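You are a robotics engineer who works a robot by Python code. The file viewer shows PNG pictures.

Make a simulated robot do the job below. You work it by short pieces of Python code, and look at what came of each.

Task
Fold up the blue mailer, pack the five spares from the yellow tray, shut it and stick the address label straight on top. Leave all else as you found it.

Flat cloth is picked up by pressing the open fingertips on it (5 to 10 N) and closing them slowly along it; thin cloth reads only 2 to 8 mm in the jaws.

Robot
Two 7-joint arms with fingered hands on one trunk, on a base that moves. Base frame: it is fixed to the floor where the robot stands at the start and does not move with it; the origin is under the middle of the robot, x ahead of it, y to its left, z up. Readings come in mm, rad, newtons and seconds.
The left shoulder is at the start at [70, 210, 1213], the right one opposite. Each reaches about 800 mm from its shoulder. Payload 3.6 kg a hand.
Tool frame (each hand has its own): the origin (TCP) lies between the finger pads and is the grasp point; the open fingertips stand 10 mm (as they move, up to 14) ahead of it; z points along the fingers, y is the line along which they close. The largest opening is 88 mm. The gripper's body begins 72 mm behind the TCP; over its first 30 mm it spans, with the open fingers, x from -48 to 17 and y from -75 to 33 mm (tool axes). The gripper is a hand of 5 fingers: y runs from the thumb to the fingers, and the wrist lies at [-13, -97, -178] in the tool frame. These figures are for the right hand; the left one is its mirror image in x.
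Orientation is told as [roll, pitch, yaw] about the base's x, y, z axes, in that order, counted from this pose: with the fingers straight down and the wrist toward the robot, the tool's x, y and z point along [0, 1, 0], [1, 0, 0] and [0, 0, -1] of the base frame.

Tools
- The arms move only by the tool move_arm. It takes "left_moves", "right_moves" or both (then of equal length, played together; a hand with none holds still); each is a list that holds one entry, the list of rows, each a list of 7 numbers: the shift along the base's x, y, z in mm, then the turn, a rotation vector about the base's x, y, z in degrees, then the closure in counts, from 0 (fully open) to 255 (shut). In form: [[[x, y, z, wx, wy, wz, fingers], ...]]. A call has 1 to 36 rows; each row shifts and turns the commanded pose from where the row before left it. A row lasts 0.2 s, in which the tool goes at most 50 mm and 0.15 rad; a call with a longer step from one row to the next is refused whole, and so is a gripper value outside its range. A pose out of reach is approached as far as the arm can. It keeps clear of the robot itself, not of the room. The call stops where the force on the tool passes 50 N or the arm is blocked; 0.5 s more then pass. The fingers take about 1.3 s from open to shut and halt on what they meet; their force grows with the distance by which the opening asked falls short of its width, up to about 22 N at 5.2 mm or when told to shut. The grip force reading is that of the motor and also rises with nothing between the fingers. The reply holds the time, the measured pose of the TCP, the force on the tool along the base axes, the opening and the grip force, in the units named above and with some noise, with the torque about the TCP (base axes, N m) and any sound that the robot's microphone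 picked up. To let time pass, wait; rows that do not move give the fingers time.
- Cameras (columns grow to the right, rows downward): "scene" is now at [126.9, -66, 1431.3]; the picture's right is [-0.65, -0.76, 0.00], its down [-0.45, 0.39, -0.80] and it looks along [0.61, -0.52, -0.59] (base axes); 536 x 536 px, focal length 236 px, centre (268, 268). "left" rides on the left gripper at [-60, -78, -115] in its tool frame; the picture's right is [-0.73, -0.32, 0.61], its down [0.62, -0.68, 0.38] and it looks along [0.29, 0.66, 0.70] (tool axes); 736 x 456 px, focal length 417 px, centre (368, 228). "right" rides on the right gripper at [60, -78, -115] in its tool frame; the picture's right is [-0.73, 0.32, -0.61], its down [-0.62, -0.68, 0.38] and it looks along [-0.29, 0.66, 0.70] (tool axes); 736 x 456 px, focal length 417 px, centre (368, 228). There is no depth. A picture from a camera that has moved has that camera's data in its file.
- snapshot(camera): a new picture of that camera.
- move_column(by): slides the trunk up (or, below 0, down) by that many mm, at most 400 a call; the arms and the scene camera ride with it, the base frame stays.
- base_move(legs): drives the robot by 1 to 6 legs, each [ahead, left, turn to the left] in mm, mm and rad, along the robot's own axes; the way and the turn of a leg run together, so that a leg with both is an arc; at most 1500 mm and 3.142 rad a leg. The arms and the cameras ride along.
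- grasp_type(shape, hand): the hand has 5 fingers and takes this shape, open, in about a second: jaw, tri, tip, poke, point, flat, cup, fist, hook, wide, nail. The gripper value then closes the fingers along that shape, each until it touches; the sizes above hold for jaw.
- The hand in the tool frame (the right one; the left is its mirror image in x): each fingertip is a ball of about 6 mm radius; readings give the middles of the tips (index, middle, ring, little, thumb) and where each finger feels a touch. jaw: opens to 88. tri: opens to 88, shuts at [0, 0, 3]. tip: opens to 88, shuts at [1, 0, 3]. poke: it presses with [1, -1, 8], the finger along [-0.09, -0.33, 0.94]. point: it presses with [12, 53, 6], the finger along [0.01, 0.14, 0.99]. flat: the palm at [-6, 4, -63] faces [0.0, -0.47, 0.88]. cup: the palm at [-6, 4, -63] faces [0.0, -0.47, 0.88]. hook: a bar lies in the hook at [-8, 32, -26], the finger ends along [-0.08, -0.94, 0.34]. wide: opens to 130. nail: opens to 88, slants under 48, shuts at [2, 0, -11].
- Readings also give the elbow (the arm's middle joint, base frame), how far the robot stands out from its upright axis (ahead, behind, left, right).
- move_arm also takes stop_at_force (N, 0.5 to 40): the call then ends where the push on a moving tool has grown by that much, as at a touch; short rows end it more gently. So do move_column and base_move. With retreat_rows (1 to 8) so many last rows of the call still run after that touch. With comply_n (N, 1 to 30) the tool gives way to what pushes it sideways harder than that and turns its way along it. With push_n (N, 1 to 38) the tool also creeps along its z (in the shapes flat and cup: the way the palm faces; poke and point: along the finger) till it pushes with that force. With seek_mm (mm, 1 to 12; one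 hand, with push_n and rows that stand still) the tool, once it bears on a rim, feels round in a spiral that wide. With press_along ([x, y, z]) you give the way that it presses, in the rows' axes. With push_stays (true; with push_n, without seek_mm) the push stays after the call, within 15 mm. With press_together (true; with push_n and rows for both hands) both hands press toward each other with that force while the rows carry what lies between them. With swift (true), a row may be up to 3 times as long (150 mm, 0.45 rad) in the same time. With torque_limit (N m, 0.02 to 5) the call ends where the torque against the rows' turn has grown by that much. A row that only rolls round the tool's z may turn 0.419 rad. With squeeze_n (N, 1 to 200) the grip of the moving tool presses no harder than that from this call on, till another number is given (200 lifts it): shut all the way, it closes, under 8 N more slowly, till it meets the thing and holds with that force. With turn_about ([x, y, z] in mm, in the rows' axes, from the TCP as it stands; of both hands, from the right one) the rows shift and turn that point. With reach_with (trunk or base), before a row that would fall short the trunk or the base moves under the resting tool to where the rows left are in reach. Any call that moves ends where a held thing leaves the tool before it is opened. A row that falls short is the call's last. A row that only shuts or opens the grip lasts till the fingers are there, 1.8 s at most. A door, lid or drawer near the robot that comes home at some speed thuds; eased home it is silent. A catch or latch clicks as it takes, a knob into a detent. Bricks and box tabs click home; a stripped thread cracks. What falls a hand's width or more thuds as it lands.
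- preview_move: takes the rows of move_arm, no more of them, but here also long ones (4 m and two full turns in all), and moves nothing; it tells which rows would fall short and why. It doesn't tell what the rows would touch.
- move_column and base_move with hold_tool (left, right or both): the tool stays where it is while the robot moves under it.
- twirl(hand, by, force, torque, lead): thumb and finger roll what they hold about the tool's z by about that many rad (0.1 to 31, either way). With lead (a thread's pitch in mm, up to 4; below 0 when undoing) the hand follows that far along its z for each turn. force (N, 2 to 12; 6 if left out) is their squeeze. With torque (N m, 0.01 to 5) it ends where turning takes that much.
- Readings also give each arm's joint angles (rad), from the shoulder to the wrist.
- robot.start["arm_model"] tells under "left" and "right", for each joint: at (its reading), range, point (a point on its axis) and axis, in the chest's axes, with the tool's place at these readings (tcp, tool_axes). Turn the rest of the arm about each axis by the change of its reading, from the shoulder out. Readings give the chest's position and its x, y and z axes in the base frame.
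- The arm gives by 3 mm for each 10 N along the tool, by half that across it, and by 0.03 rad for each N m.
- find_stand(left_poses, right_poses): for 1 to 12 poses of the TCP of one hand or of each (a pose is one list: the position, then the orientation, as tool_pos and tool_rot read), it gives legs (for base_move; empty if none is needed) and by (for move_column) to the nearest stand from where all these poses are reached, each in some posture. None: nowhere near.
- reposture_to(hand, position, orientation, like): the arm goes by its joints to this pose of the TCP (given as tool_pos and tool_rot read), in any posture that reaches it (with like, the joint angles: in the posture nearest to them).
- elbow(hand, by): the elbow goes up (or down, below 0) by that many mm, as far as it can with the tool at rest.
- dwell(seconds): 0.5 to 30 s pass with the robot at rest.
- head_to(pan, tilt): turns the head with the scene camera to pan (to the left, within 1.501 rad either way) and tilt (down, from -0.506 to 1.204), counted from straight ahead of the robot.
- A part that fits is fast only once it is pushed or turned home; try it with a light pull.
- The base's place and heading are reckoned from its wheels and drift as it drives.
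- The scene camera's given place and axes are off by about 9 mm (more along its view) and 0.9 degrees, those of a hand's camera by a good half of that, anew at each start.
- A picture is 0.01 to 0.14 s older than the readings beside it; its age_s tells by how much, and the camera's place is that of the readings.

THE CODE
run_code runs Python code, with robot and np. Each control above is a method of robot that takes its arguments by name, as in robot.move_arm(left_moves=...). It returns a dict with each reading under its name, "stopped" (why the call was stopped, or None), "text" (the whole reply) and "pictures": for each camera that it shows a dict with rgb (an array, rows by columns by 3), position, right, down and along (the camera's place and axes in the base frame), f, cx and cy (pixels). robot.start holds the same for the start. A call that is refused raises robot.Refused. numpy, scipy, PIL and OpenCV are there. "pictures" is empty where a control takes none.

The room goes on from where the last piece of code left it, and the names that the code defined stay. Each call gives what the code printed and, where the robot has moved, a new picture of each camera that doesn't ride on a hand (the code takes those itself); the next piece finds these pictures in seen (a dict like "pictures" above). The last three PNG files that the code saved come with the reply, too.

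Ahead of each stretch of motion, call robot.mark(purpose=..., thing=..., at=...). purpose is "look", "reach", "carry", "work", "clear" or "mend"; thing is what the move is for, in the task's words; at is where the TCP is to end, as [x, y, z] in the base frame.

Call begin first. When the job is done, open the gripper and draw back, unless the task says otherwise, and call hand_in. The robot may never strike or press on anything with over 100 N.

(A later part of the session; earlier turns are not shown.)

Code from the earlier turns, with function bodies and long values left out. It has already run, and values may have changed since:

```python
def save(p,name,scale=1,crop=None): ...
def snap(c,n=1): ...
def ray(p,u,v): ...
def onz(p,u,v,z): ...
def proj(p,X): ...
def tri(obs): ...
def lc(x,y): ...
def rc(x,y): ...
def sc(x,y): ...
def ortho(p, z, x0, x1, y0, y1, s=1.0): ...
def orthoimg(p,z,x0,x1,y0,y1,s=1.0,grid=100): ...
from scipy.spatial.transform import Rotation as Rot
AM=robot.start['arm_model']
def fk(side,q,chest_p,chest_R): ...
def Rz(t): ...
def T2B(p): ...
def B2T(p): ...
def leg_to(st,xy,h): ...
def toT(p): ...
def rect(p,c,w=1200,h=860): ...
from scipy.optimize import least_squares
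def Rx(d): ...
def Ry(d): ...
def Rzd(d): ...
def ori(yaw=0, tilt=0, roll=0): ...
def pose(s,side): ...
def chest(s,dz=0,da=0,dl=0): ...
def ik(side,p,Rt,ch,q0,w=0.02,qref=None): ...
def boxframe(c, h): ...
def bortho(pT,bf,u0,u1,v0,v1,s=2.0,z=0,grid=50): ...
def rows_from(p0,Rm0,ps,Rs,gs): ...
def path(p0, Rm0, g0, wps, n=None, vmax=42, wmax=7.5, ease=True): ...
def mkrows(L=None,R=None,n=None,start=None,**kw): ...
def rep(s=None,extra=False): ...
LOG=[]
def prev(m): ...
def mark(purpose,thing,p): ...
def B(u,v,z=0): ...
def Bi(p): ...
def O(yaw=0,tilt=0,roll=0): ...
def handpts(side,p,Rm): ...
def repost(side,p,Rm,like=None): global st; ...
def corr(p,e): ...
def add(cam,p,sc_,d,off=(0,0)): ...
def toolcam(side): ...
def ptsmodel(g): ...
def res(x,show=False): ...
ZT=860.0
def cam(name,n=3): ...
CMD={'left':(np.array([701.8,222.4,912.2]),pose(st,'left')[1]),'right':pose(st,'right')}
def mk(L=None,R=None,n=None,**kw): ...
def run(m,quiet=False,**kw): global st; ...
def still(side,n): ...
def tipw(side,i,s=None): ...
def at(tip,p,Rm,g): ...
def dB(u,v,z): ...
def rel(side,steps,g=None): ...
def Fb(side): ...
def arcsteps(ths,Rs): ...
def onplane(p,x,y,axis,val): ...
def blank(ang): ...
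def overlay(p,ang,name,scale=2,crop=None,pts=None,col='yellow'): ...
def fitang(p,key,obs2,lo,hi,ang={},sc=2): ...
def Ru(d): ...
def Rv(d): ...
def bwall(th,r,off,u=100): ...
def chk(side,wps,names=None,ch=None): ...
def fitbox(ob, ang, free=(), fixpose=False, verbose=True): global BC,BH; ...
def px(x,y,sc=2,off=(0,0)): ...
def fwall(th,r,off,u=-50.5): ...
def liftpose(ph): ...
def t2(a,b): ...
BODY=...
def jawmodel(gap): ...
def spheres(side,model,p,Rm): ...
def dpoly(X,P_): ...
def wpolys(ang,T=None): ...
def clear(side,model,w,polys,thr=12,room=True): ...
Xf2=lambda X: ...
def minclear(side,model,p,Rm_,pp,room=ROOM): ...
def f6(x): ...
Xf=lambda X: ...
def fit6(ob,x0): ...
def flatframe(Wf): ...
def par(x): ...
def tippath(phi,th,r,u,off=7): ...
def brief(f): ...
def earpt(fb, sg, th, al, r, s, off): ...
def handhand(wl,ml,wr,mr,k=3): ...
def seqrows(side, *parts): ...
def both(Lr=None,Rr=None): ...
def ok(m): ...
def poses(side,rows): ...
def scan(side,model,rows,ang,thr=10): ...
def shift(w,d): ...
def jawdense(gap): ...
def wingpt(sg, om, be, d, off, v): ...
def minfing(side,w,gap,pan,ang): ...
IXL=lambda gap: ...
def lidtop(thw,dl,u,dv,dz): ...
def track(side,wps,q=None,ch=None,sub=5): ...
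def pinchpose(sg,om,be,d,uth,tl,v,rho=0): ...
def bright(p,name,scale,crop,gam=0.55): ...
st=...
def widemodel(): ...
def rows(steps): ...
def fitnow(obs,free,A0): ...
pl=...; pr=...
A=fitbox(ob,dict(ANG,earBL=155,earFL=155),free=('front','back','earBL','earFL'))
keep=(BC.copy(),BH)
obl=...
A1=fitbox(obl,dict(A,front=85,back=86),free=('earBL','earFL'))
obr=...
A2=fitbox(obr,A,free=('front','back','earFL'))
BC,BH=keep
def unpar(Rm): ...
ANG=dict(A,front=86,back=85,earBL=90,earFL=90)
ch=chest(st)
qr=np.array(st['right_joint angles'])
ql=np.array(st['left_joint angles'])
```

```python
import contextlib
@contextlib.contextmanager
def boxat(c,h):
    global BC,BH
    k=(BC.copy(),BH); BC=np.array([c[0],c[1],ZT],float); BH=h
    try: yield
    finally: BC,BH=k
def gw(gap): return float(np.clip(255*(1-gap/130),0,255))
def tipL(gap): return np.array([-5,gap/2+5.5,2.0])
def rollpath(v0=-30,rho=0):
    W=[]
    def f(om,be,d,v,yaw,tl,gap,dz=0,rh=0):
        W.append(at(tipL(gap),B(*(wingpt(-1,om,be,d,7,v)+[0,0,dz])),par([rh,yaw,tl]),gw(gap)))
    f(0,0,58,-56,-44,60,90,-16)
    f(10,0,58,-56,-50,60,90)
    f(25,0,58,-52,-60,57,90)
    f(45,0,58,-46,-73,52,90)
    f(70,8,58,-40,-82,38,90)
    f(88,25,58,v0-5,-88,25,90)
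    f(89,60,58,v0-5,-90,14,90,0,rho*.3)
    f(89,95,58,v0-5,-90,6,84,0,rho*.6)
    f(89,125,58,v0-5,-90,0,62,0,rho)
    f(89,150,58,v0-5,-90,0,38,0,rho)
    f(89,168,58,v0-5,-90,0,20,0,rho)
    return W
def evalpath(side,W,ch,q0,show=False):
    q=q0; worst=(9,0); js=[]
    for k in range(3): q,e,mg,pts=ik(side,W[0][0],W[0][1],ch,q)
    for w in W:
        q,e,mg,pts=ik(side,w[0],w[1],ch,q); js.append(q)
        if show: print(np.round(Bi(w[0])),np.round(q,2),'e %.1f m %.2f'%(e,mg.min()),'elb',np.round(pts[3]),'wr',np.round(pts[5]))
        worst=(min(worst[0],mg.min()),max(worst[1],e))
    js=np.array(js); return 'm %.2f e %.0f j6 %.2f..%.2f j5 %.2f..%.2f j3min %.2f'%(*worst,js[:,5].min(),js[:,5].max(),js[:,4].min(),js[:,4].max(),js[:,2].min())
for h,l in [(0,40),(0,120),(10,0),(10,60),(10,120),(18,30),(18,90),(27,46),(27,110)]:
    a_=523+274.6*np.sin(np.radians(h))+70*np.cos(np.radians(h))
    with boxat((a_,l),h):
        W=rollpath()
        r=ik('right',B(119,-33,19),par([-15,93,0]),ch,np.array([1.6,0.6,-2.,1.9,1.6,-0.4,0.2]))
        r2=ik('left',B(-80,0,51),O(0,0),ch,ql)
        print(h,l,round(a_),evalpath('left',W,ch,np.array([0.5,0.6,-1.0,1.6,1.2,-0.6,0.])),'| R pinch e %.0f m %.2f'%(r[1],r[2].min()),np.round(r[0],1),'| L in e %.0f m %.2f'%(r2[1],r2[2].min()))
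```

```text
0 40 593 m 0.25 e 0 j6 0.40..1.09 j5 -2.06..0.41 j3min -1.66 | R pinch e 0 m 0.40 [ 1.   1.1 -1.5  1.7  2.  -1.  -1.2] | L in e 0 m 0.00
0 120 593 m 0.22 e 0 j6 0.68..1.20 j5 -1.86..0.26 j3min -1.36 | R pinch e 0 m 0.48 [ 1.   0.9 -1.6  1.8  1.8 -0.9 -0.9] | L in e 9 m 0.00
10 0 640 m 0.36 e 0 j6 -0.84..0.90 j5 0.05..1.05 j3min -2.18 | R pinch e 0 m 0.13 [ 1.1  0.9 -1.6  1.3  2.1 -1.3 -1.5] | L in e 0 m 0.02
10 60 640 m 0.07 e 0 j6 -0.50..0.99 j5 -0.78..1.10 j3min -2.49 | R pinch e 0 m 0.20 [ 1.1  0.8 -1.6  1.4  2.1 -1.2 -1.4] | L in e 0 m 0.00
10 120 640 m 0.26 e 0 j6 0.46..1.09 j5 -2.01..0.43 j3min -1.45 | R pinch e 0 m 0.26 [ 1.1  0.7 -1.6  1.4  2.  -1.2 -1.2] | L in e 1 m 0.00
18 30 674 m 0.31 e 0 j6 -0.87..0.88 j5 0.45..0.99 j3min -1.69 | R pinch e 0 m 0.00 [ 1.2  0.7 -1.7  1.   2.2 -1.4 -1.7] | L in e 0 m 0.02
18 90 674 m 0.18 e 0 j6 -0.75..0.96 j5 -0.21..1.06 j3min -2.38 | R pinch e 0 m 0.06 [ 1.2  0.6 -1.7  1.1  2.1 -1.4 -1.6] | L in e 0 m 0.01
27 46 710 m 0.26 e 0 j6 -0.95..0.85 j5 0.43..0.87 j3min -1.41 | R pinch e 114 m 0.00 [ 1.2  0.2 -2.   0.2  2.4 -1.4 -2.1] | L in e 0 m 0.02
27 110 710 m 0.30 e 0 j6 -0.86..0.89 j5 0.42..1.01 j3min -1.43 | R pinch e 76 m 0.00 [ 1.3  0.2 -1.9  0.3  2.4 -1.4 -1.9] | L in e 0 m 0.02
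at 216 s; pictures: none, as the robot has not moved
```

```python
def tobox(w):
    c,M=boxframe(BC,BH); return (M.T@(w[0]-c),M.T@w[1])
def frombox(b,c,h):
    c,M=boxframe((c[0],c[1],ZT),h); return (c+M@b[0],M@b[1])
def ease(n):
    w=np.ones(n); w[0]=0.4; w[1]=0.8; w[-1]=0.35; w[-2]=0.75; return np.cumsum(w)/w.sum()
def slide(c1,h1,n,L0,R0_,gL,gR,lean=0,rlag=0):
    bl_,br_=tobox(L0),tobox(R0_); PL=[];PR=[]
    for x in ease(n):
        c=BC[:2]+(np.array(c1)-BC[:2])*x; h=BH+(h1-BH)*x
        pL,RL=frombox(bl_,c,h); pR,RR=frombox(br_,c,h)
        M=boxframe((0,0,0),h)[1]
        PL.append((pL,Rot.from_rotvec(M[:,1]*np.radians(lean*x)).as_matrix()@RL)); PR.append((pR,Rzd(-rlag*x)@RR))
    f=lambda s,P,g:rows_from(s[0],s[1],np.array([p[0] for p in P]),np.array([p[1] for p in P]),np.full(len(P),g))
    return f(L0,PL,gL),f(R0_,PR,gR),PL,PR
pre_L=rows([(1,1,0,52),(1.5,1.5,0,52),(0.5,1,0,52),(0,0,0,52)]); pre_R=rows([(0,0,2,255),(0,0,2,255),(0,0,2,255),(0,0,1.5,255)])
L0=poses('left',pre_L)[-1]; R0_=poses('right',pre_R)[-1]
for c1,h1,lean in [((662,40),15,-22),((662,40),15,0),((654,40),13,-22)]:
    Lr,Rr,PL,PR=slide(c1,h1,12,L0,R0_,52,255,lean)
    m=both(pre_L+Lr,pre_R+Rr); print(c1,h1,lean); ok(m)
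    print(evalpath('left',PL,ch,ql),'|',evalpath('right',PR,ch,qr))
    print(clear('right',jawmodel(10),PR[-1],{},60), handhand(PL[-1],widemodel(),PR[-1],jawmodel(10)))
print(robot.preview_move(**m)['text'])
```

```text
(662, 40) 15 -22
16 rows: every row is in reach
m 0.00 e 11 j6 -1.41..-0.85 j5 0.16..0.85 j3min -1.52 | m 0.04 e 0 j6 -1.37..-0.81 j5 1.37..2.16 j3min -1.71
[(18, 'tip3', 'table'), (19, 'tip2', 'table'), (23, 'th', 'table'), (24, 'tip1', 'table'), (27, 'tip4', 'table'), (33, 'dip3', 'table'), (35, 'dip2', 'table'), (39, 'dip1', 'table'), (39, 'wrist', 'card')] [(156, 'cam', 'mcp1'), (161, 'tip1', 'pip4'), (162, 'cam', 'mcp2')]
(662, 40) 15 0
16 rows: every row is in reach
m 0.03 e 0 j6 -1.38..-0.85 j5 0.46..0.85 j3min -2.20 | m 0.04 e 0 j6 -1.37..-0.81 j5 1.37..2.16 j3min -1.71
[(18, 'tip3', 'table'), (19, 'tip2', 'table'), (23, 'th', 'table'), (24, 'tip1', 'table'), (27, 'tip4', 'table'), (33, 'dip3', 'table'), (35, 'dip2', 'table'), (39, 'dip1', 'table'), (39, 'wrist', 'card')] [(111, 'cam', 'mcp1'), (118, 'cam', 'mcp2'), (127, 'cam', 'pip1')]
(654, 40) 13 -22
16 rows: every row is in reach
m 0.00 e 6 j6 -1.41..-0.85 j5 0.13..0.85 j3min -1.48 | m 0.08 e 0 j6 -1.33..-0.81 j5 1.37..2.13 j3min -1.68
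[(18, 'tip3', 'table'), (19, 'tip2', 'table'), (23, 'th', 'table'), (24, 'tip1', 'table'), (27, 'tip4', 'table'), (33, 'dip3', 'table'), (35, 'dip2', 'table'), (39, 'dip1', 'table'), (41, 'thIP', 'table')] [(156, 'cam', 'mcp1'), (161, 'tip1', 'pip4'), (162, 'cam', 'mcp2')]
every row is in reach
left fingertips at the last pose, as now bent (base frame): [[680.0, -158.0, 913.0], [684.0, -146.0, 906.0], [688.0, -132.0, 905.0], [689.0, -113.0, 916.0], [580.0, -136.0, 911.0]]
right fingertips at the last pose, as now bent (base frame): [[557.0, -321.0, 879.0], [571.0, -320.0, 876.0], [584.0, -324.0, 874.0], [600.0, -325.0, 880.0], [559.0, -339.0, 880.0]]
at 216 s; pictures: scene
```

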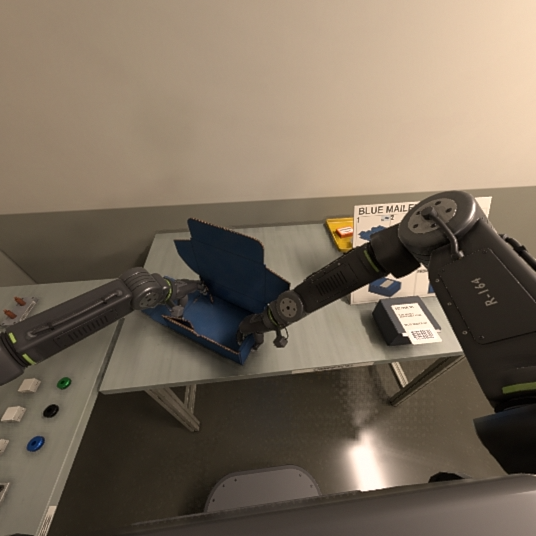

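```python
def longrows(p0,Rm0,W): return rows_from(p0,Rm0,np.array([w[0] for w in W]),np.array([w[1] for w in W]),np.array([w[2] if len(w)>2 else 0 for w in W],float))
def rollpath(v0=-28,rho=0):
    W=[]
    def f(om,be,d,v,yaw,tl,gap,dz=0,rh=0):
        W.append(at(tipL(gap),B(*(wingpt(-1,om,be,d,7,v)+[0,0,dz])),par([rh,yaw,tl]),gw(gap)))
    f(0,0,58,-56,-34,58,90,-14)
    f(10,0,58,-56,-42,58,90)
    f(25,0,58,-52,-55,56,90)
    f(45,0,58,-46,-70,50,90)
    f(70,8,58,-40,-82,38,90)
    f(88,25,58,v0-5,-88,25,90)
    f(89,60,58,v0-5,-90,14,90,0,rho*.3)
    f(89,95,58,v0-5,-90,6,84,0,rho*.6)
    f(89,125,58,v0-5,-90,0,62,0,rho)
    f(89,150,58,v0-5,-90,0,38,0,rho)
    f(89,168,58,v0-5,-90,0,20,0,rho)
    return W
c1,h1=(658,45),14
for lean in (0,-10):
  for rho in (0,-10,10):
    Lr,Rr,PL,PR=slide(c1,h1,4,L0,R0_,52,255,lean)
    with boxat(c1,h1):
        W=[(p[0],p[1],52) for p in PL]+[(B(-137,0,55),PL[-1][1],52),(B(-170,-15,100),O(-5,10),60),(B(-235,-90,75),O(-20,35),70),(B(-275,-135,-25),O(-32,55),78)]+rollpath(rho=rho)
        print(lean,rho,robot.preview_move(left_moves=[longrows(*CMD['left'],W)])['text'].split('left fingertips')[0])
with boxat(c1,h1): print(evalpath('left',W[3:],ch,ql,True))
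```

```text
0 0 left hand would fall short: row 7, 8, 9, 10, 11, 12, 13, 14 (row 7: joint 3, 6 at its end (1 is at the shoulder); short by 95.0 mm and 0.471 rad; another posture of the arm reaches the last pose; with reach_with the robot looks for a place from which the rows are in reach)

0 -10 left hand would fall short: row 7, 8, 9, 10, 11, 12, 13, 14 (row 7: joint 3, 6 at its end (1 is at the shoulder); short by 95.0 mm and 0.471 rad; another posture of the arm reaches the last pose; with reach_with the robot looks for a place from which the rows are in reach)

0 10 left hand would fall short: row 7, 8, 9, 10, 11, 12, 13, 14 (row 7: joint 3, 6 at its end (1 is at the shoulder); short by 95.0 mm and 0.471 rad; another posture of the arm reaches the last pose; with reach_with the robot looks for a place from which the rows are in reach)

-10 0 left hand would fall short: row 7, 8, 9, 10, 11, 12, 13, 14 (row 7: joint 3, 6 at its end (1 is at the shoulder); short by 95.0 mm and 0.471 rad; another posture of the arm reaches the last pose; with reach_with the robot looks for a place from which the rows are in reach)

-10 -10 left hand would fall short: row 7, 8, 9, 10, 11, 12, 13, 14 (row 7: joint 3, 6 at its end (1 is at the shoulder); short by 95.0 mm and 0.471 rad; another posture of the arm reaches the last pose; with reach_with the robot looks for a place from which the rows are in reach)

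-10 10 left hand would fall short: row 7, 8, 9, 10, 11, 12, 13, 14 (row 7: joint 3, 6 at its end (1 is at the shoulder); short by 95.0 mm and 0.471 rad; another posture of the arm reaches the last pose; with reach_with the robot looks for a place from which the rows are in reach)

[-79.  -1.  52.] [ 1.4  0.2 -2.   2.   0.6 -1.4  2.3] e 0.2 m 0.00 elb [ 573.  400. 1211.] wr [ 534.  138. 1085.]
[-137.    0.   55.] [ 1.4  0.4 -2.1  2.1  0.5 -1.4  2.3] e 2.3 m 0.00 elb [ 557.  458. 1211.] wr [ 521.  195. 1088.]
[-170.  -15.  100.] [ 1.9  0.1 -2.5  2.3  0.7 -1.4  2.7] e 0.7 m 0.00 elb [ 574.  352. 1348.] wr [ 476.  199. 1118.]
[-235.  -90.   75.] [ 0.1  0.9 -1.4  2.4 -1.  -1.4  1.5] e 0.0 m 0.03 elb [ 303.  571. 1061.] wr [ 335.  283. 1025.]
[-275. -135.  -25.] [-0.3  0.9 -1.2  1.8 -1.9 -1.2  2.3] e 0.0 m 0.24 elb [ 225.  563. 1056.] wr [273. 353. 858.]
[-279.  -77.  -62.] [-0.1  0.8 -1.2  1.6 -2.  -1.2  2.5] e 0.0 m 0.25 elb [ 260.  549. 1038.] wr [330. 378. 810.]
[-281.  -74.  -23.] [ 0.   1.  -1.4  1.7 -2.  -1.1  2.5] e 0.0 m 0.31 elb [ 283.  584. 1072.] wr [346. 406. 849.]
[-276.  -65.   13.] [ 0.3  1.1 -1.6  1.9 -2.  -1.   2.7] e 0.0 m 0.33 elb [ 321.  613. 1119.] wr [384. 439. 892.]
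[-257.  -53.   58.] [ 0.8  1.2 -1.9  2.  -2.1 -0.7  2.9] e 0.0 m 0.12 elb [ 359.  629. 1175.] wr [444. 453. 958.]
[-207.  -41.  104.] [ 1.4  1.1 -2.3  2.2 -2.  -0.4  3. ] e 0.0 m 0.03 elb [ 421.  618. 1233.] wr [ 510.  413. 1044.]
[-151.  -30.  119.] [ 0.7  1.  -1.2  2.2 -1.8  0.4  2.7] e 0.0 m 0.29 elb [ 410.  593. 1140.] wr [ 560.  345. 1100.]
[-121.  -27.  108.] [ 0.4  0.6 -0.8  2.1 -2.1  1.   2.8] e 0.0 m 0.25 elb [ 401.  514. 1045.] wr [ 574.  290. 1118.]
[-105.  -28.   82.] [ 0.4  0.5 -0.8  2.1 -2.3  1.2  2.8] e 0.0 m 0.20 elb [ 403.  472. 1021.] wr [ 573.  251. 1109.]
[-100.  -28.   56.] [ 0.4  0.4 -0.8  2.  -2.5  1.3  2.8] e 0.0 m 0.13 elb [ 400.  451. 1010.] wr [ 565.  224. 1093.]
[-103.  -28.   35.] [ 0.3  0.4 -0.8  2.  -2.5  1.2  2.7] e 0.0 m 0.17 elb [ 384.  448. 1002.] wr [ 564.  228. 1073.]
[-110.  -28.   26.] [ 0.3  0.4 -0.8  2.  -2.5  1.2  2.7] e 0.0 m 0.19 elb [375. 449. 999.] wr [ 562.  234. 1063.]
m 0.00 e 2 j6 -1.41..1.28 j5 -2.51..0.65 j3min -2.50
at 216 s; pictures: scene
```

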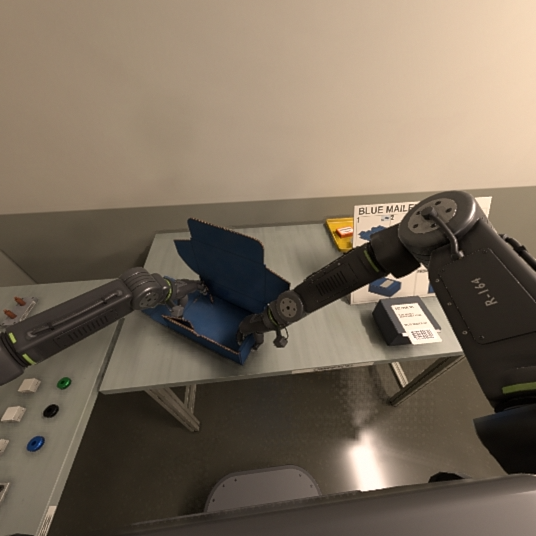

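```python
def pv(side,W):
    t=robot.preview_move(**{side+'_moves':[longrows(*CMD[side],W)]})['text']; return t.split('\n')[0][:200]
Lr,Rr,PL,PR=slide(c1,h1,4,L0,R0_,52,255,0)
with boxat(c1,h1):
    head=[(p[0],p[1],52) for p in PL]+[(B(-137,0,55),PL[-1][1],52),(B(-160,-8,100),O(-12,0),60)]
    cands={'A':[(B(-200,-30,110),O(-45,5),70),(B(-240,-60,95),O(-70,25),75),(B(-285,-100,30),O(-58,45),78),(B(-295,-110,-45),O(-40,56),78)],
           'B':[(B(-200,-30,110),O(-40,5),70),(B(-240,-70,85),O(-55,25),75),(B(-285,-105,20),O(-48,45),78),(B(-295,-110,-45),O(-38,56),78)],
           'C':[(B(-200,-30,110),O(-45,5),70),(B(-230,-50,100),O(-80,25),75),(B(-285,-100,30),O(-65,48),78),(B(-295,-110,-45),O(-42,57),78)]}
    for k,mid in cands.items():
        for rho in (0,-10):
            W=head+mid+rollpath(rho=rho); print(k,rho,pv('left',W))
    W=head+cands['A']+rollpath()
    q=np.array([1.4,.2,-2,2,.6,-1.4,2.3]); ps_,Rs_,_=path(*W[4],W[5:],n=60,ease=False)
    for i,(a_,b_) in enumerate(zip(ps_,Rs_)):
        q,e,mg,pts=ik('left',a_,b_,ch,q,w=0.003)
        if i%3==2: print(np.round(Bi(a_)),np.round(q,2),'e %.1f'%e,'elb',np.round(pts[3]))
```

```text
A 0 every row is in reach
A -10 every row is in reach
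B 0 every row is in reach
B -10 every row is in reach
C 0 every row is in reach
C -10 every row is in reach
[-158.   -7.   98.] [ 1.7  0.4 -2.2  2.2  0.7 -1.4  2.2] e 0.0 elb [ 567.  448. 1288.]
[-173.  -14.  105.] [ 1.6  0.6 -2.2  2.3  0.5 -1.3  1.9] e 0.0 elb [ 546.  496. 1270.]
[-186.  -22.  109.] [ 1.5  0.8 -2.   2.4  0.4 -1.2  1.6] e 0.0 elb [ 512.  544. 1239.]
[-200.  -30.  110.] [ 1.3  0.9 -1.9  2.5  0.3 -1.1  1.3] e 0.0 elb [ 471.  581. 1216.]
[-213.  -39.  108.] [ 1.1  1.1 -1.8  2.5  0.2 -0.8  1.1] e 0.0 elb [ 415.  614. 1199.]
[-227.  -50.  102.] [ 0.9  1.3 -1.7  2.4  0.1 -0.5  1. ] e 0.0 elb [ 370.  633. 1197.]
[-244.  -63.   93.] [ 0.5  1.4 -1.4  2.4 -0.3 -0.2  1.2] e 0.0 elb [ 329.  643. 1194.]
[-269.  -86.   63.] [-0.4  1.3 -0.7  2.3 -1.8 -0.3  2.4] e 0.0 elb [ 259.  637. 1163.]
[-286. -101.   24.] [-0.2  1.2 -1.1  2.1 -2.  -0.7  2.6] e 0.0 elb [ 267.  629. 1143.]
[-293. -108.  -19.] [-0.1  1.1 -1.3  1.9 -2.  -1.   2.5] e 0.0 elb [ 264.  603. 1097.]
[-287.  -94.  -56.] [-0.1  0.9 -1.3  1.6 -2.  -1.2  2.5] e 0.0 elb [ 260.  562. 1050.]
[-281.  -74.  -24.] [-0.   0.9 -1.3  1.7 -2.  -1.1  2.5] e 0.0 elb [ 277.  583. 1071.]
[-277.  -66.    8.] [ 0.2  1.1 -1.4  1.8 -2.1 -1.   2.7] e 0.0 elb [ 306.  610. 1110.]
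[-267.  -58.   40.] [ 0.4  1.2 -1.6  1.9 -2.1 -0.8  2.8] e 0.0 elb [ 332.  626. 1149.]
[-245.  -49.   73.] [ 0.8  1.3 -1.9  2.1 -2.2 -0.6  3. ] e 0.0 elb [ 358.  633. 1185.]
[-209.  -41.  103.] [ 1.4  1.1 -2.3  2.2 -2.  -0.4  3. ] e 0.0 elb [ 415.  620. 1228.]
[-163.  -31.  118.] [ 1.4  1.  -2.1  2.2 -1.3 -0.   2.4] e 0.0 elb [ 451.  599. 1228.]
[-128.  -28.  113.] [ 1.8  0.7 -2.4  2.1 -0.6 -0.1  2. ] e 0.0 elb [ 528.  523. 1305.]
[-105.  -28.   80.] [ 1.8  0.4 -2.5  2.  -0.2 -0.2  1.8] e 0.0 elb [ 564.  442. 1329.]
[-110.  -28.   25.] [ 1.7  0.3 -2.5  1.9  0.1 -0.2  1.6] e 0.0 elb [ 574.  420. 1294.]
at 216 s; pictures: scene
```

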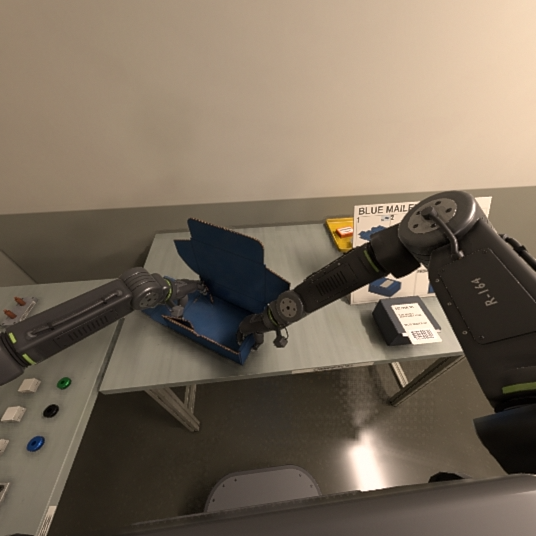

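```python
E=np.array([B2T(s['left_elbow']) for s in LOG]); print(np.round(E[np.argsort(-E[:,1])[:10]]))
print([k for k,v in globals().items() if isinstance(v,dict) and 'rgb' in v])
ps=cam('scene',4); bright(ps,'a.png',4,(0,180,200,536),0.7)
print(proj(ps,np.array([[260,640,1050.],[260,640,860],[400,640,860],[260,560,860],[500,640,1100]])))
```

```text
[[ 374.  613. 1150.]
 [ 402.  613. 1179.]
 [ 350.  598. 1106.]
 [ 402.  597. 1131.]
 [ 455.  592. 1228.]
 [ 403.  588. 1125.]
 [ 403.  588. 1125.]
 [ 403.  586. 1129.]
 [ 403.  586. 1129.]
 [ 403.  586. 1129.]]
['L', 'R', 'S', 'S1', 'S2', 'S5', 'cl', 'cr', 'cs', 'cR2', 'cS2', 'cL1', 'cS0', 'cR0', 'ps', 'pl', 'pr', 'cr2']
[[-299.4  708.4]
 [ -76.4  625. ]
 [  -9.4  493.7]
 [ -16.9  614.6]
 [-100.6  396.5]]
at 216 s; pictures: a.png
```

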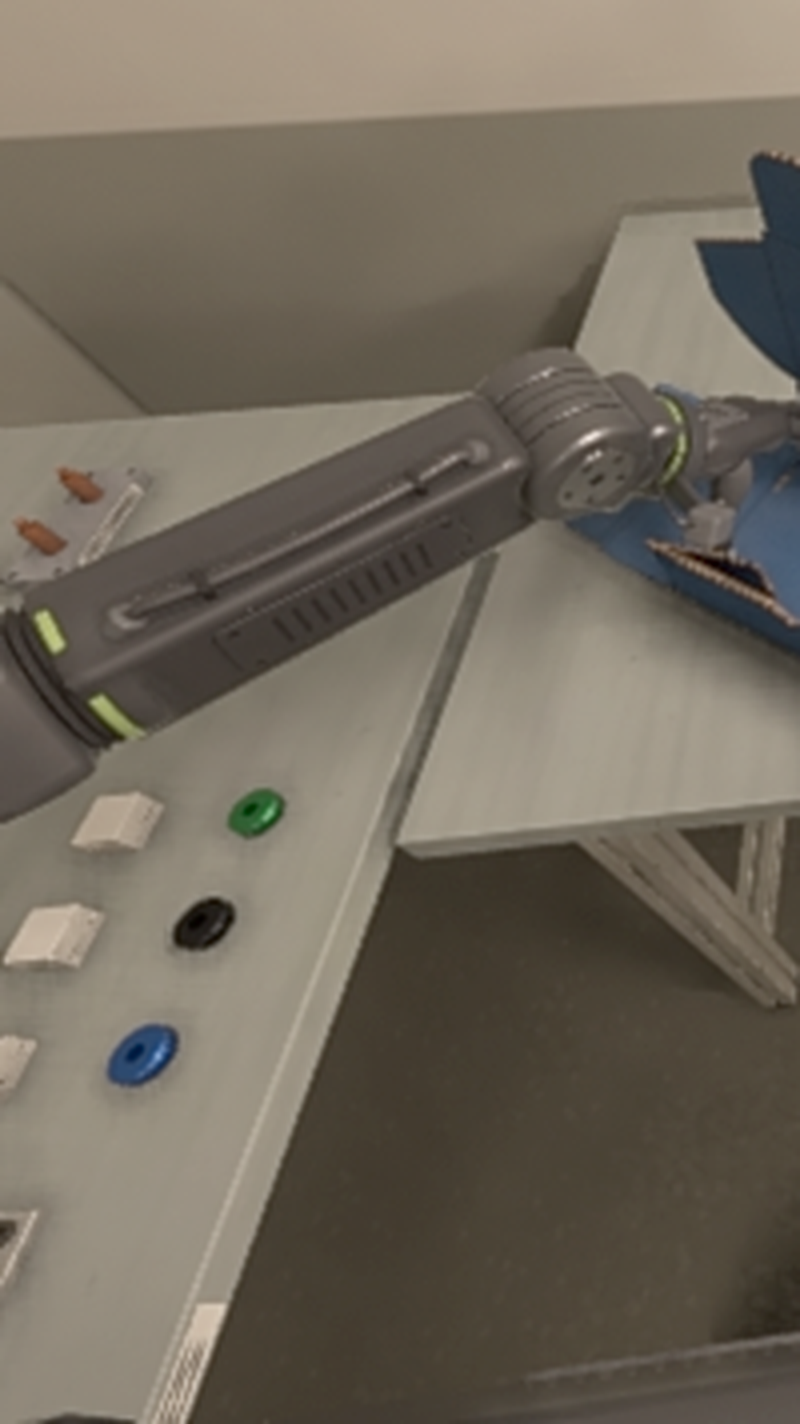

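```python
c1,h1=(658,40),14
Lr,Rr,PL,PR=slide(c1,h1,13,L0,R0_,52,255,0)
m=both(pre_L+Lr,pre_R+Rr)
if ok(m):
    mark('work','left ears of the blue mailer',L0[0])
    run(both(pre_L,pre_R)); print(Fb('left'),Fb('right'))
    if not st['stopped']:
        mark('carry','blue mailer',PR[-1][0])
        run(both(Lr,Rr))
        BC=np.array([c1[0],c1[1],ZT],float); BH=float(h1)
        print(Fb('left'),Fb('right'))
        pl=cam('left',3); pr=cam('right',3); ps=cam('scene',4)
        A=dict(ANG,earBL=160,earFL=160)
        overlay(pl,A,'b.png',2); overlay(pr,A,'c.png',2); overlay(ps,A,'a.png',5,(110,150,400,430))
```

```text
17 rows: every row is in reach
  cmd-meas left [0.2 1.2 2.6]
  cmd-meas right [ 0.6 -0.1  8.8]
t 218.4 stopped: None
  left [758.4 289.5 909.4] yaw -31.2 tilt -0.0 roll 0.2 F [-0.1  0.4 -0.6] gap 100.5 gf 0.8 q [0.93, 0.8, -1.27, 1.68, 0.87, -0.83, 0.41]
  right [626.3 139.6 882.1] yaw 62.9 tilt -0.4 roll 16.3 F [1.5 0.6 3.2] gap 12.8 gf 8.5 q [1.64, 0.34, -2.44, 1.72, 2.33, -0.06, -0.44]
  > left_touch: [[-9.0, 59.8, -3.5], -, -, -, [-3.4, -61.4, -2.8]]
  > right_touch: [[5.3, 8.0, 3.4], -, -, -, [0.6, -1.1, 1.2]]
  > left joints allow a turn about the tool's z of: [1.571, -0.873]
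  > right joints allow a turn about the tool's z of: [0.0, -1.396]
[-0.3 -0.3 -0.6] [-1.3  0.9  3.2]
  cmd-meas left [-1.2  0.2  1.8]
  cmd-meas right [2.5 0.7 1.4]
t 222.3 stopped: None
  left [639.1 116.1 910.2] yaw 14.9 tilt 0.1 roll 0.1 F [0.  0.4 0.3] gap 101.9 gf 1.1 q [1.55, 0.06, -2.17, 1.87, 0.81, -1.41, 2.33]
  right [652.  -84.2 880.7] yaw 109.0 tilt -0.2 roll 16.3 F [0.9 1.9 4.8] gap 9.8 gf 8.1 q [1.38, 0.71, -2.03, 1.24, 2.36, -1.2, -1.62]
  > left_touch: [[-9.0, 61.5, -4.2], -, -, -, [-2.8, -62.9, -0.7]]
  > right_touch: [[4.7, 8.0, 4.7], [-7.9, 5.4, 3.2], -, -, [0.2, -2.4, 0.3]]
  > left joints allow a turn about the tool's z of: [3.665, -1.396]
  > right joints allow a turn about the tool's z of: [1.047, -0.349]
[-0.4  0.1  0.3] [-1.6  1.4  4.8]
at 222 s; pictures: scene, b.png, c.png, a.png
```

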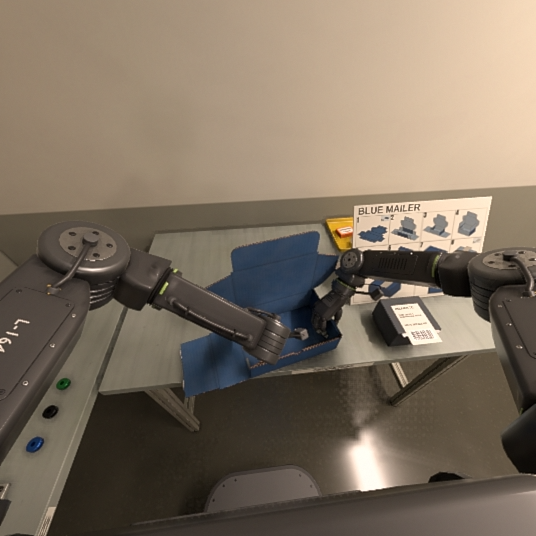

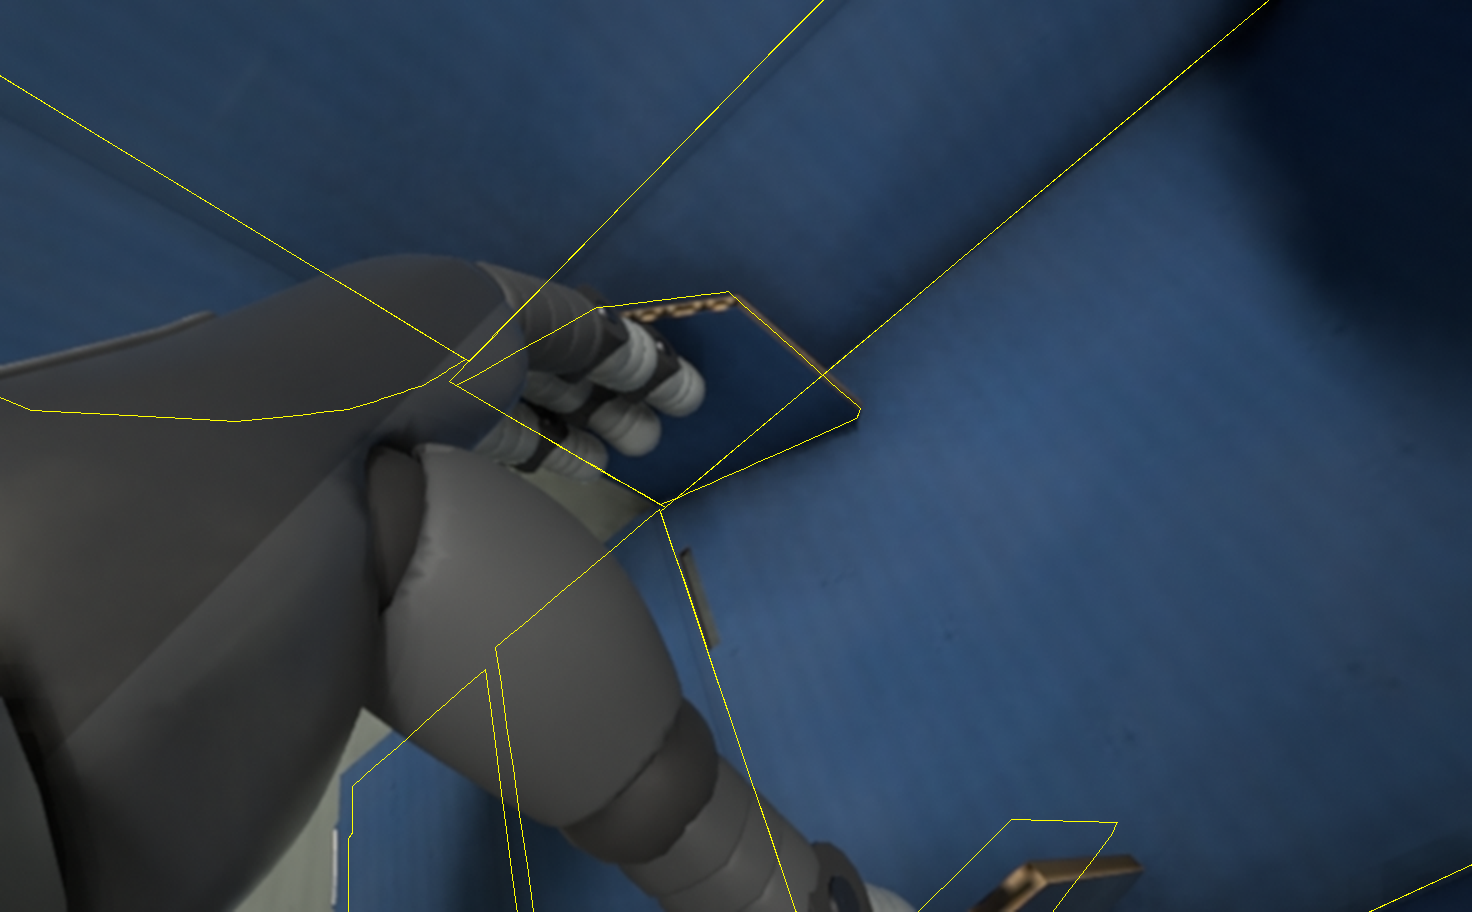

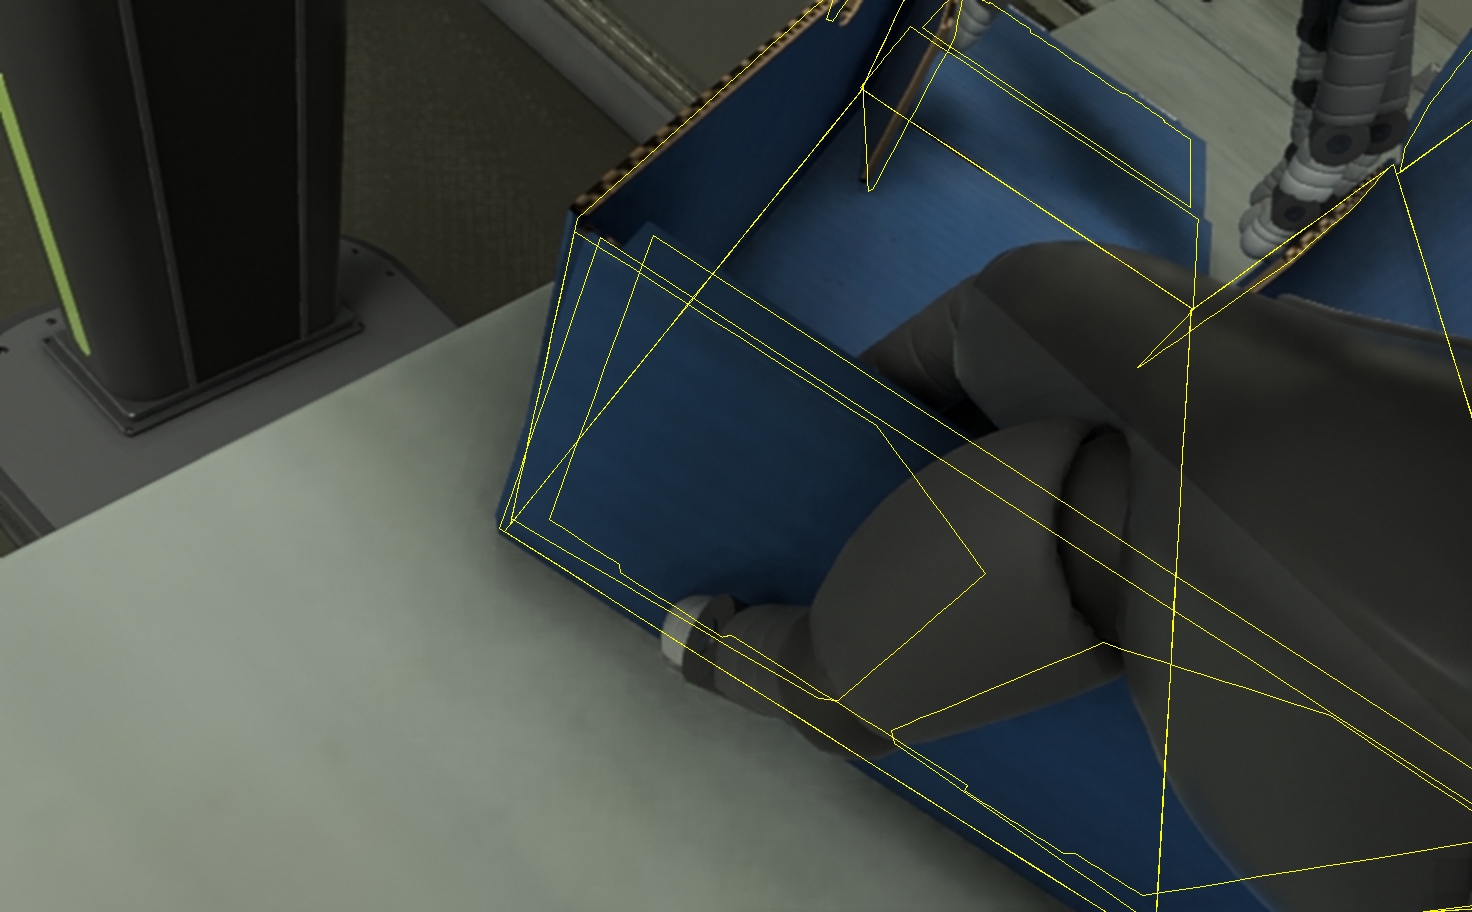

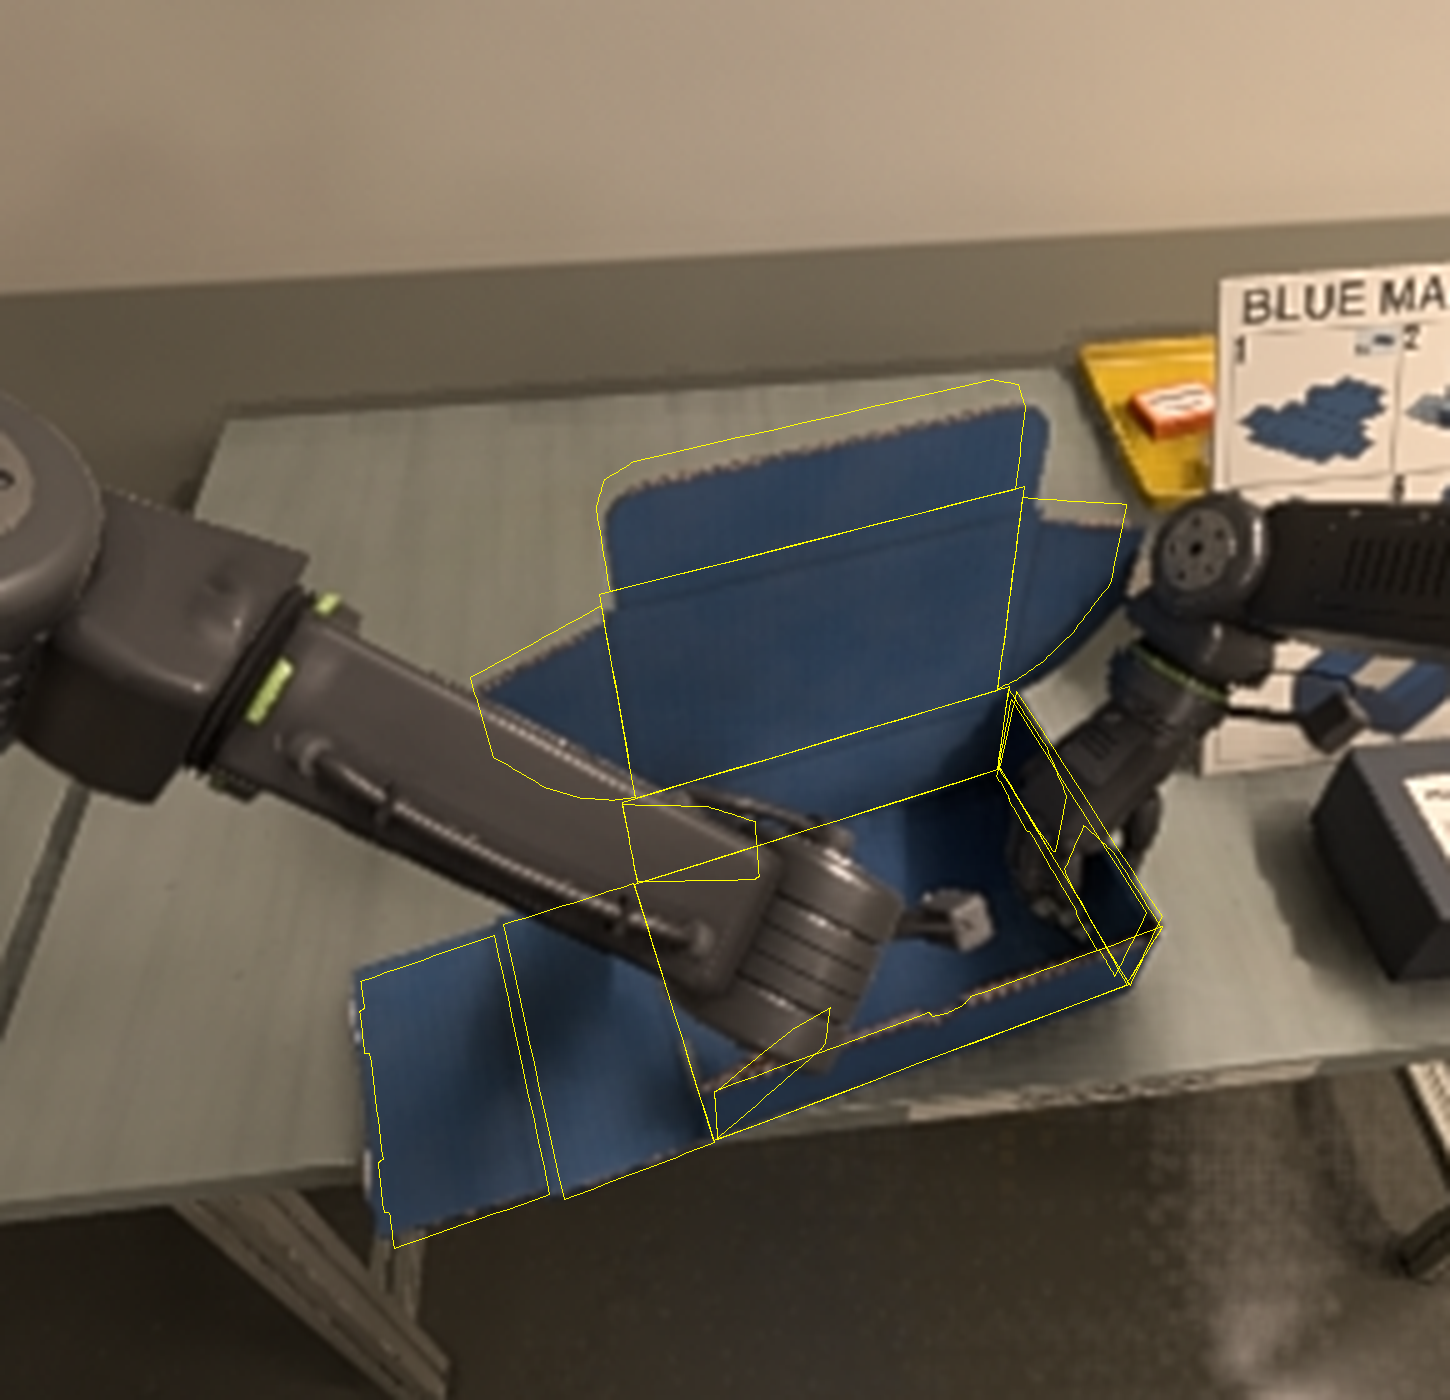

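```python
ob=[(pl,(-114.1,54,2),px(684,549)),(pl,(-114.1,27.5,2),px(714,646)),(pr,(120,-77,0),px(497,525)),(pr,('front',2),px(574,211)),(pr,('inL',2),px(1205,141)),(pl,('inL',2),px(341,773)),
    (ps,('inL',11),px(381,1241,5,(110,150))),(ps,('inL',2),px(354,970,5,(110,150)))]
print(blank(ANG)['inL'][11])
A=fitbox(ob,dict(ANG,back=88),free=('front','outL'))
ANG=dict(A,earBL=91,earFL=96,outL=0)
for s_ in ('left','right'): CMD[s_]=(pose(st,s_)[0],CMD[s_][1])
W=rollpath()
appr=(W[0][0]+np.array([-14,4,-2.]),W[0][1],W[0][2])
Lr=seqrows('left',([(B(-137,0,54),CMD['left'][1],56)],dict(n=5)),
           ([(B(-158,-8,98),O(-12,0),60),(B(-200,-30,110),O(-40,5),70),(B(-240,-70,92),O(-55,25),75),(B(-290,-112,30),O(-48,45),78),(B(-296,-112,-42),O(-38,56),78),appr],dict(vmax=40,wmax=7.3)))
Rr=seqrows('right',5,([(B(117,-33,26),CMD['right'][1],190)],dict(n=2)),([(B(116,-33,75),par([-12,93,0]),160),(B(108,-40,112),par([-6,82,0]),150),(B(70,-68,112),O(30,0),140),(B(46,-80,98),O(2,0),140),(B(45,-80,42),O(0,0),150)],dict(vmax=36,wmax=7.3)))
m=both(Lr,Rr)
jm=lambda g:jawmodel(88*(1-g/255)); wm=lambda g:jawmodel(130*(1-g/255))
scan('left',wm,m['left_moves'][0],ANG,thr=8); scan('right',jm,m['right_moves'][0],ANG,thr=8)
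print(min(handhand(a_,wm(a_[2]),b_,jm(b_[2]),1)[0] for a_,b_ in zip(poses('left',m['left_moves'][0]),poses('right',m['right_moves'][0]))))
print(len(Lr),len(Rr),ok(m))
print('corner',B(-274.6,-70,0),'tips',[np.round(W[0][0]+W[0][1]@np.array(t)) for t in [(-5,50.5,2),(9,51,3),(23,50,0),(36,48,-16)]])
```

```text
[-274.5  -70.2    1. ]
BC [658.5  41.  860. ] BH 13.2 {'front': 85.5, 'back': 88, 'earBR': 90, 'earFR': 90, 'outR': 90, 'inR': 180, 'lid': 0.2, 'earBL': 90, 'earFL': 90, 'outL': 1.5} res [ 1.9  1.7  0.3 -6.9  0.4  0.1  0.7 -2.8 -0.2 -1.4  0.2  0.2  2.4 -1.5  1.8  0.3]
l 0 [-86.  -1.  51.] [(-1, 'dip3', 'earBL'), (0, 'tip3', 'earBL'), (1, 'tip4', 'earBL'), (3, 'dip4', 'earBL')]
l 1 [-101.   -1.   52.] [(-2, 'dip2', 'earBL'), (-1, 'tip2', 'earBL'), (2, 'dip3', 'earBL'), (3, 'tip3', 'earBL'), (7, 'thIP', 'earFL')]
l 2 [-115.   -1.   53.] [(-8, 'thIP', 'earFL'), (-5, 'th', 'earFL'), (-2, 'dip1', 'earBL'), (-1, 'tip1', 'earBL'), (2, 'dip2', 'earBL')]
l 3 [-130.   -0.   54.] [(3, 'dip1', 'earBL'), (4, 'tip1', 'earBL'), (7, 'thIP', 'earFL')]
r 0 [120. -35.  21.] [(-5, 'tip2', 'inR'), (-5, 'tip3', 'inR'), (-4, 'tip1', 'earFR'), (-4, 'tip1', 'inR'), (-4, 'tip4', 'inR')]
r 1 [120. -35.  21.] [(-5, 'tip2', 'inR'), (-5, 'tip3', 'inR'), (-4, 'tip1', 'earFR'), (-4, 'tip1', 'inR'), (-4, 'tip4', 'inR')]
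r 2 [120. -35.  21.] [(-5, 'tip2', 'inR'), (-5, 'tip3', 'inR'), (-4, 'tip1', 'earFR'), (-4, 'tip1', 'inR'), (-4, 'tip4', 'inR')]
r 3 [120. -35.  21.] [(-5, 'tip2', 'inR'), (-5, 'tip3', 'inR'), (-4, 'tip1', 'earFR'), (-4, 'tip1', 'inR'), (-4, 'tip4', 'inR')]
r 4 [120. -35.  21.] [(-5, 'tip2', 'inR'), (-5, 'tip3', 'inR'), (-4, 'tip1', 'earFR'), (-4, 'tip1', 'inR'), (-4, 'tip4', 'inR')]
r 5 [119. -34.  23.] [(-1, 'tip1', 'inR'), (1, 'tip2', 'inR'), (2, 'tip3', 'inR'), (3, 'tip1', 'earFR'), (3, 'wrist', 'dustR')]
r 6 [117. -33.  26.] [(1, 'wrist', 'dustR'), (7, 'tip1', 'inR'), (8, 'tip2', 'inR')]
(119, 'cam', 'mcp1')
23 rows: left hand would fall short: row 13 (row 13: joint 4 at its end (1 is at the shoulder); short by 19.0 mm and 0.122 rad; another posture of the arm reaches the last pose; with reach_with the robot looks for a place from which the rows are in reach)
left fingertips at the last pose, as now bent (base frame): [[599.0, 51.0, 845.0], [610.0, 61.0, 846.0], [618.0, 72.0, 848.0], [616.0, 93.0, 856.0], [560.0, 96.0, 750.0]]
right fingertips at the last pose, as now bent (base frame): [[548.0, -251.0, 899.0], [547.0, -264.0, 900.0], [542.0, -277.0, 902.0], [540.0, -290.0, 912.0], [530.0, -250.0, 900.0]]
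20 23 False
corner [527.5 292.3 860. ] tips [array([545., 280., 840.]), array([551., 293., 840.]), array([553., 307., 841.]), array([544., 325., 847.])]
at 222 s; pictures: scene
```

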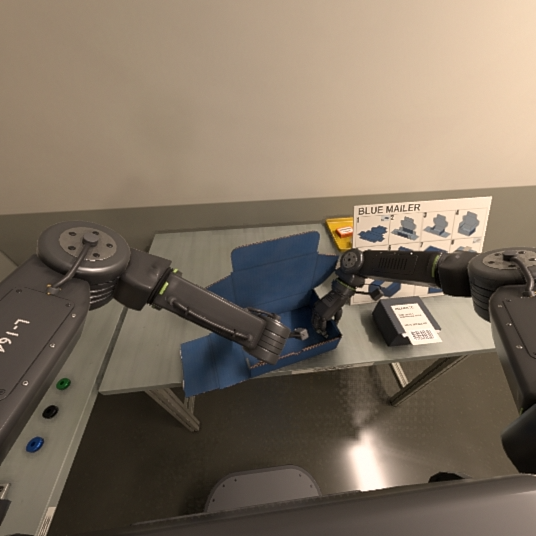

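```python
for x,y in [(100,1192),(350,1166),(800,1112),(1300,1060)]: print(np.round(onz(ps,*px(x,y,5,(110,150)),ZT)))
mid=[(B(-158,-6,96),O(-12,0),60),(B(-200,-14,96),O(-40,5),70),(B(-250,-48,72),O(-58,25),75),(B(-296,-104,18),O(-50,45),78),(B(-296,-112,-42),O(-38,56),78),appr]
Lr=seqrows('left',([(B(-137,0,54),CMD['left'][1],56)],dict(n=5)),(mid,dict(n=18)))
m=both(Lr,Rr)
scan('left',wm,m['left_moves'][0],ANG,thr=14)
print(len(Lr),len(Rr),ok(m))
print(pv('left',poses('left',Lr)+W))
```

```text
[564. 434. 860.]
[563. 316. 860.]
[565.  93. 860.]
[ 563. -170.  860.]
l 0 [-86.  -1.  51.] [(-1, 'dip3', 'earBL'), (0, 'tip3', 'earBL'), (1, 'tip4', 'earBL'), (3, 'dip4', 'earBL'), (11, 'pip3', 'earBL')]
l 1 [-101.   -1.   52.] [(-2, 'dip2', 'earBL'), (-1, 'tip2', 'earBL'), (2, 'dip3', 'earBL'), (3, 'tip3', 'earBL'), (7, 'thIP', 'earFL')]
l 2 [-115.   -1.   53.] [(-8, 'thIP', 'earFL'), (-5, 'th', 'earFL'), (-2, 'dip1', 'earBL'), (-1, 'tip1', 'earBL'), (2, 'dip2', 'earBL')]
l 3 [-130.   -0.   54.] [(3, 'dip1', 'earBL'), (4, 'tip1', 'earBL'), (7, 'thIP', 'earFL'), (8, 'th', 'earFL'), (13, 'pip1', 'earBL')]
l 4 [-137.    0.   54.] [(10, 'dip1', 'earBL'), (11, 'tip1', 'earBL'), (13, 'thIP', 'earFL')]
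l 5 [-143.   -2.   70.] [(13, 'tip1', 'earBL')]
l 20 [-296. -112.  -32.] [(9, 'tip2', 'inL')]
l 21 [-293. -105.  -53.] [(9, 'tip2', 'inL'), (12, 'tip1', 'inL')]
l 22 [-286.  -90.  -64.] [(8, 'dip1', 'inL'), (9, 'dip2', 'inL')]
23 rows: every row is in reach
23 23 True
every row is in reach
at 222 s; pictures: scene
```

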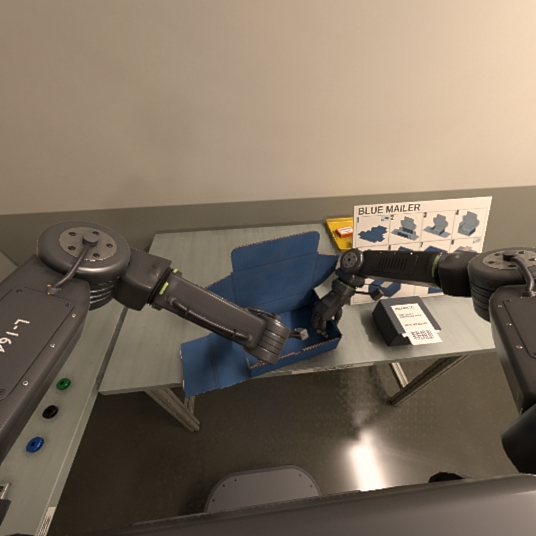

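```python
mid=[(B(-158,-6,96),O(-12,0),60),(B(-200,-14,96),O(-40,5),70),(B(-250,-48,72),O(-58,25),75),(B(-298,-108,18),O(-50,45),78),(B(-298,-119,-44),O(-38,56),78),appr]
Lr=seqrows('left',([(B(-137,0,54),CMD['left'][1],56)],dict(n=5)),(mid,dict(n=19)))
m=both(Lr,Rr)
if ok(m):
    mark('reach','left wing and front wall of the blue mailer',appr[0])
    run(m)
    pl=cam('left',3); pr=cam('right',3); ps=cam('scene',4)
    overlay(pl,ANG,'b.png',2); overlay(pr,ANG,'c.png',2); overlay(ps,ANG,'a.png',5,(110,170,400,450))
    for s_ in ['left','right']: print(s_,[np.round(Bi(tipw(s_,i)),1).tolist() for i in range(5)])
```

```text
24 rows: every row is in reach
  cmd-meas left [ 2.  -0.3  0.5]
  cmd-meas right [-2.5 -1.7 -0.7]
t 228.6 stopped: None
  left [503.9 299.4 795.7] yaw -20.6 tilt 58.1 roll 0.1 F [-0.1  0.3 -0.2] gap 90.9 gf 0.2 q [0.16, 0.83, -1.67, 1.56, -1.8, -1.39, 2.47]
  right [593.4 -19.4 902.7] yaw 13.2 tilt -0.1 roll 0.1 F [0.  0.4 0.1] gap 36.5 gf 0.1 q [1.22, 1.0, -1.97, 2.3, 0.24, -1.09, 1.52]
  > left joints allow a turn about the tool's z of: [1.92, -3.84]
  > right joints allow a turn about the tool's z of: [0.349, -0.873]
left [[-268.1, -71.6, -22.8], [-278.3, -62.5, -22.3], [-291.3, -56.4, -20.1], [-310.6, -62.0, -13.0], [-301.7, -113.8, -108.4]]
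right [[39.3, -53.5, 38.5], [53.0, -53.2, 39.9], [67.7, -52.0, 42.2], [80.2, -51.2, 52.3], [43.8, -102.2, 39.3]]
at 229 s; pictures: scene, b.png, c.png, a.png
```

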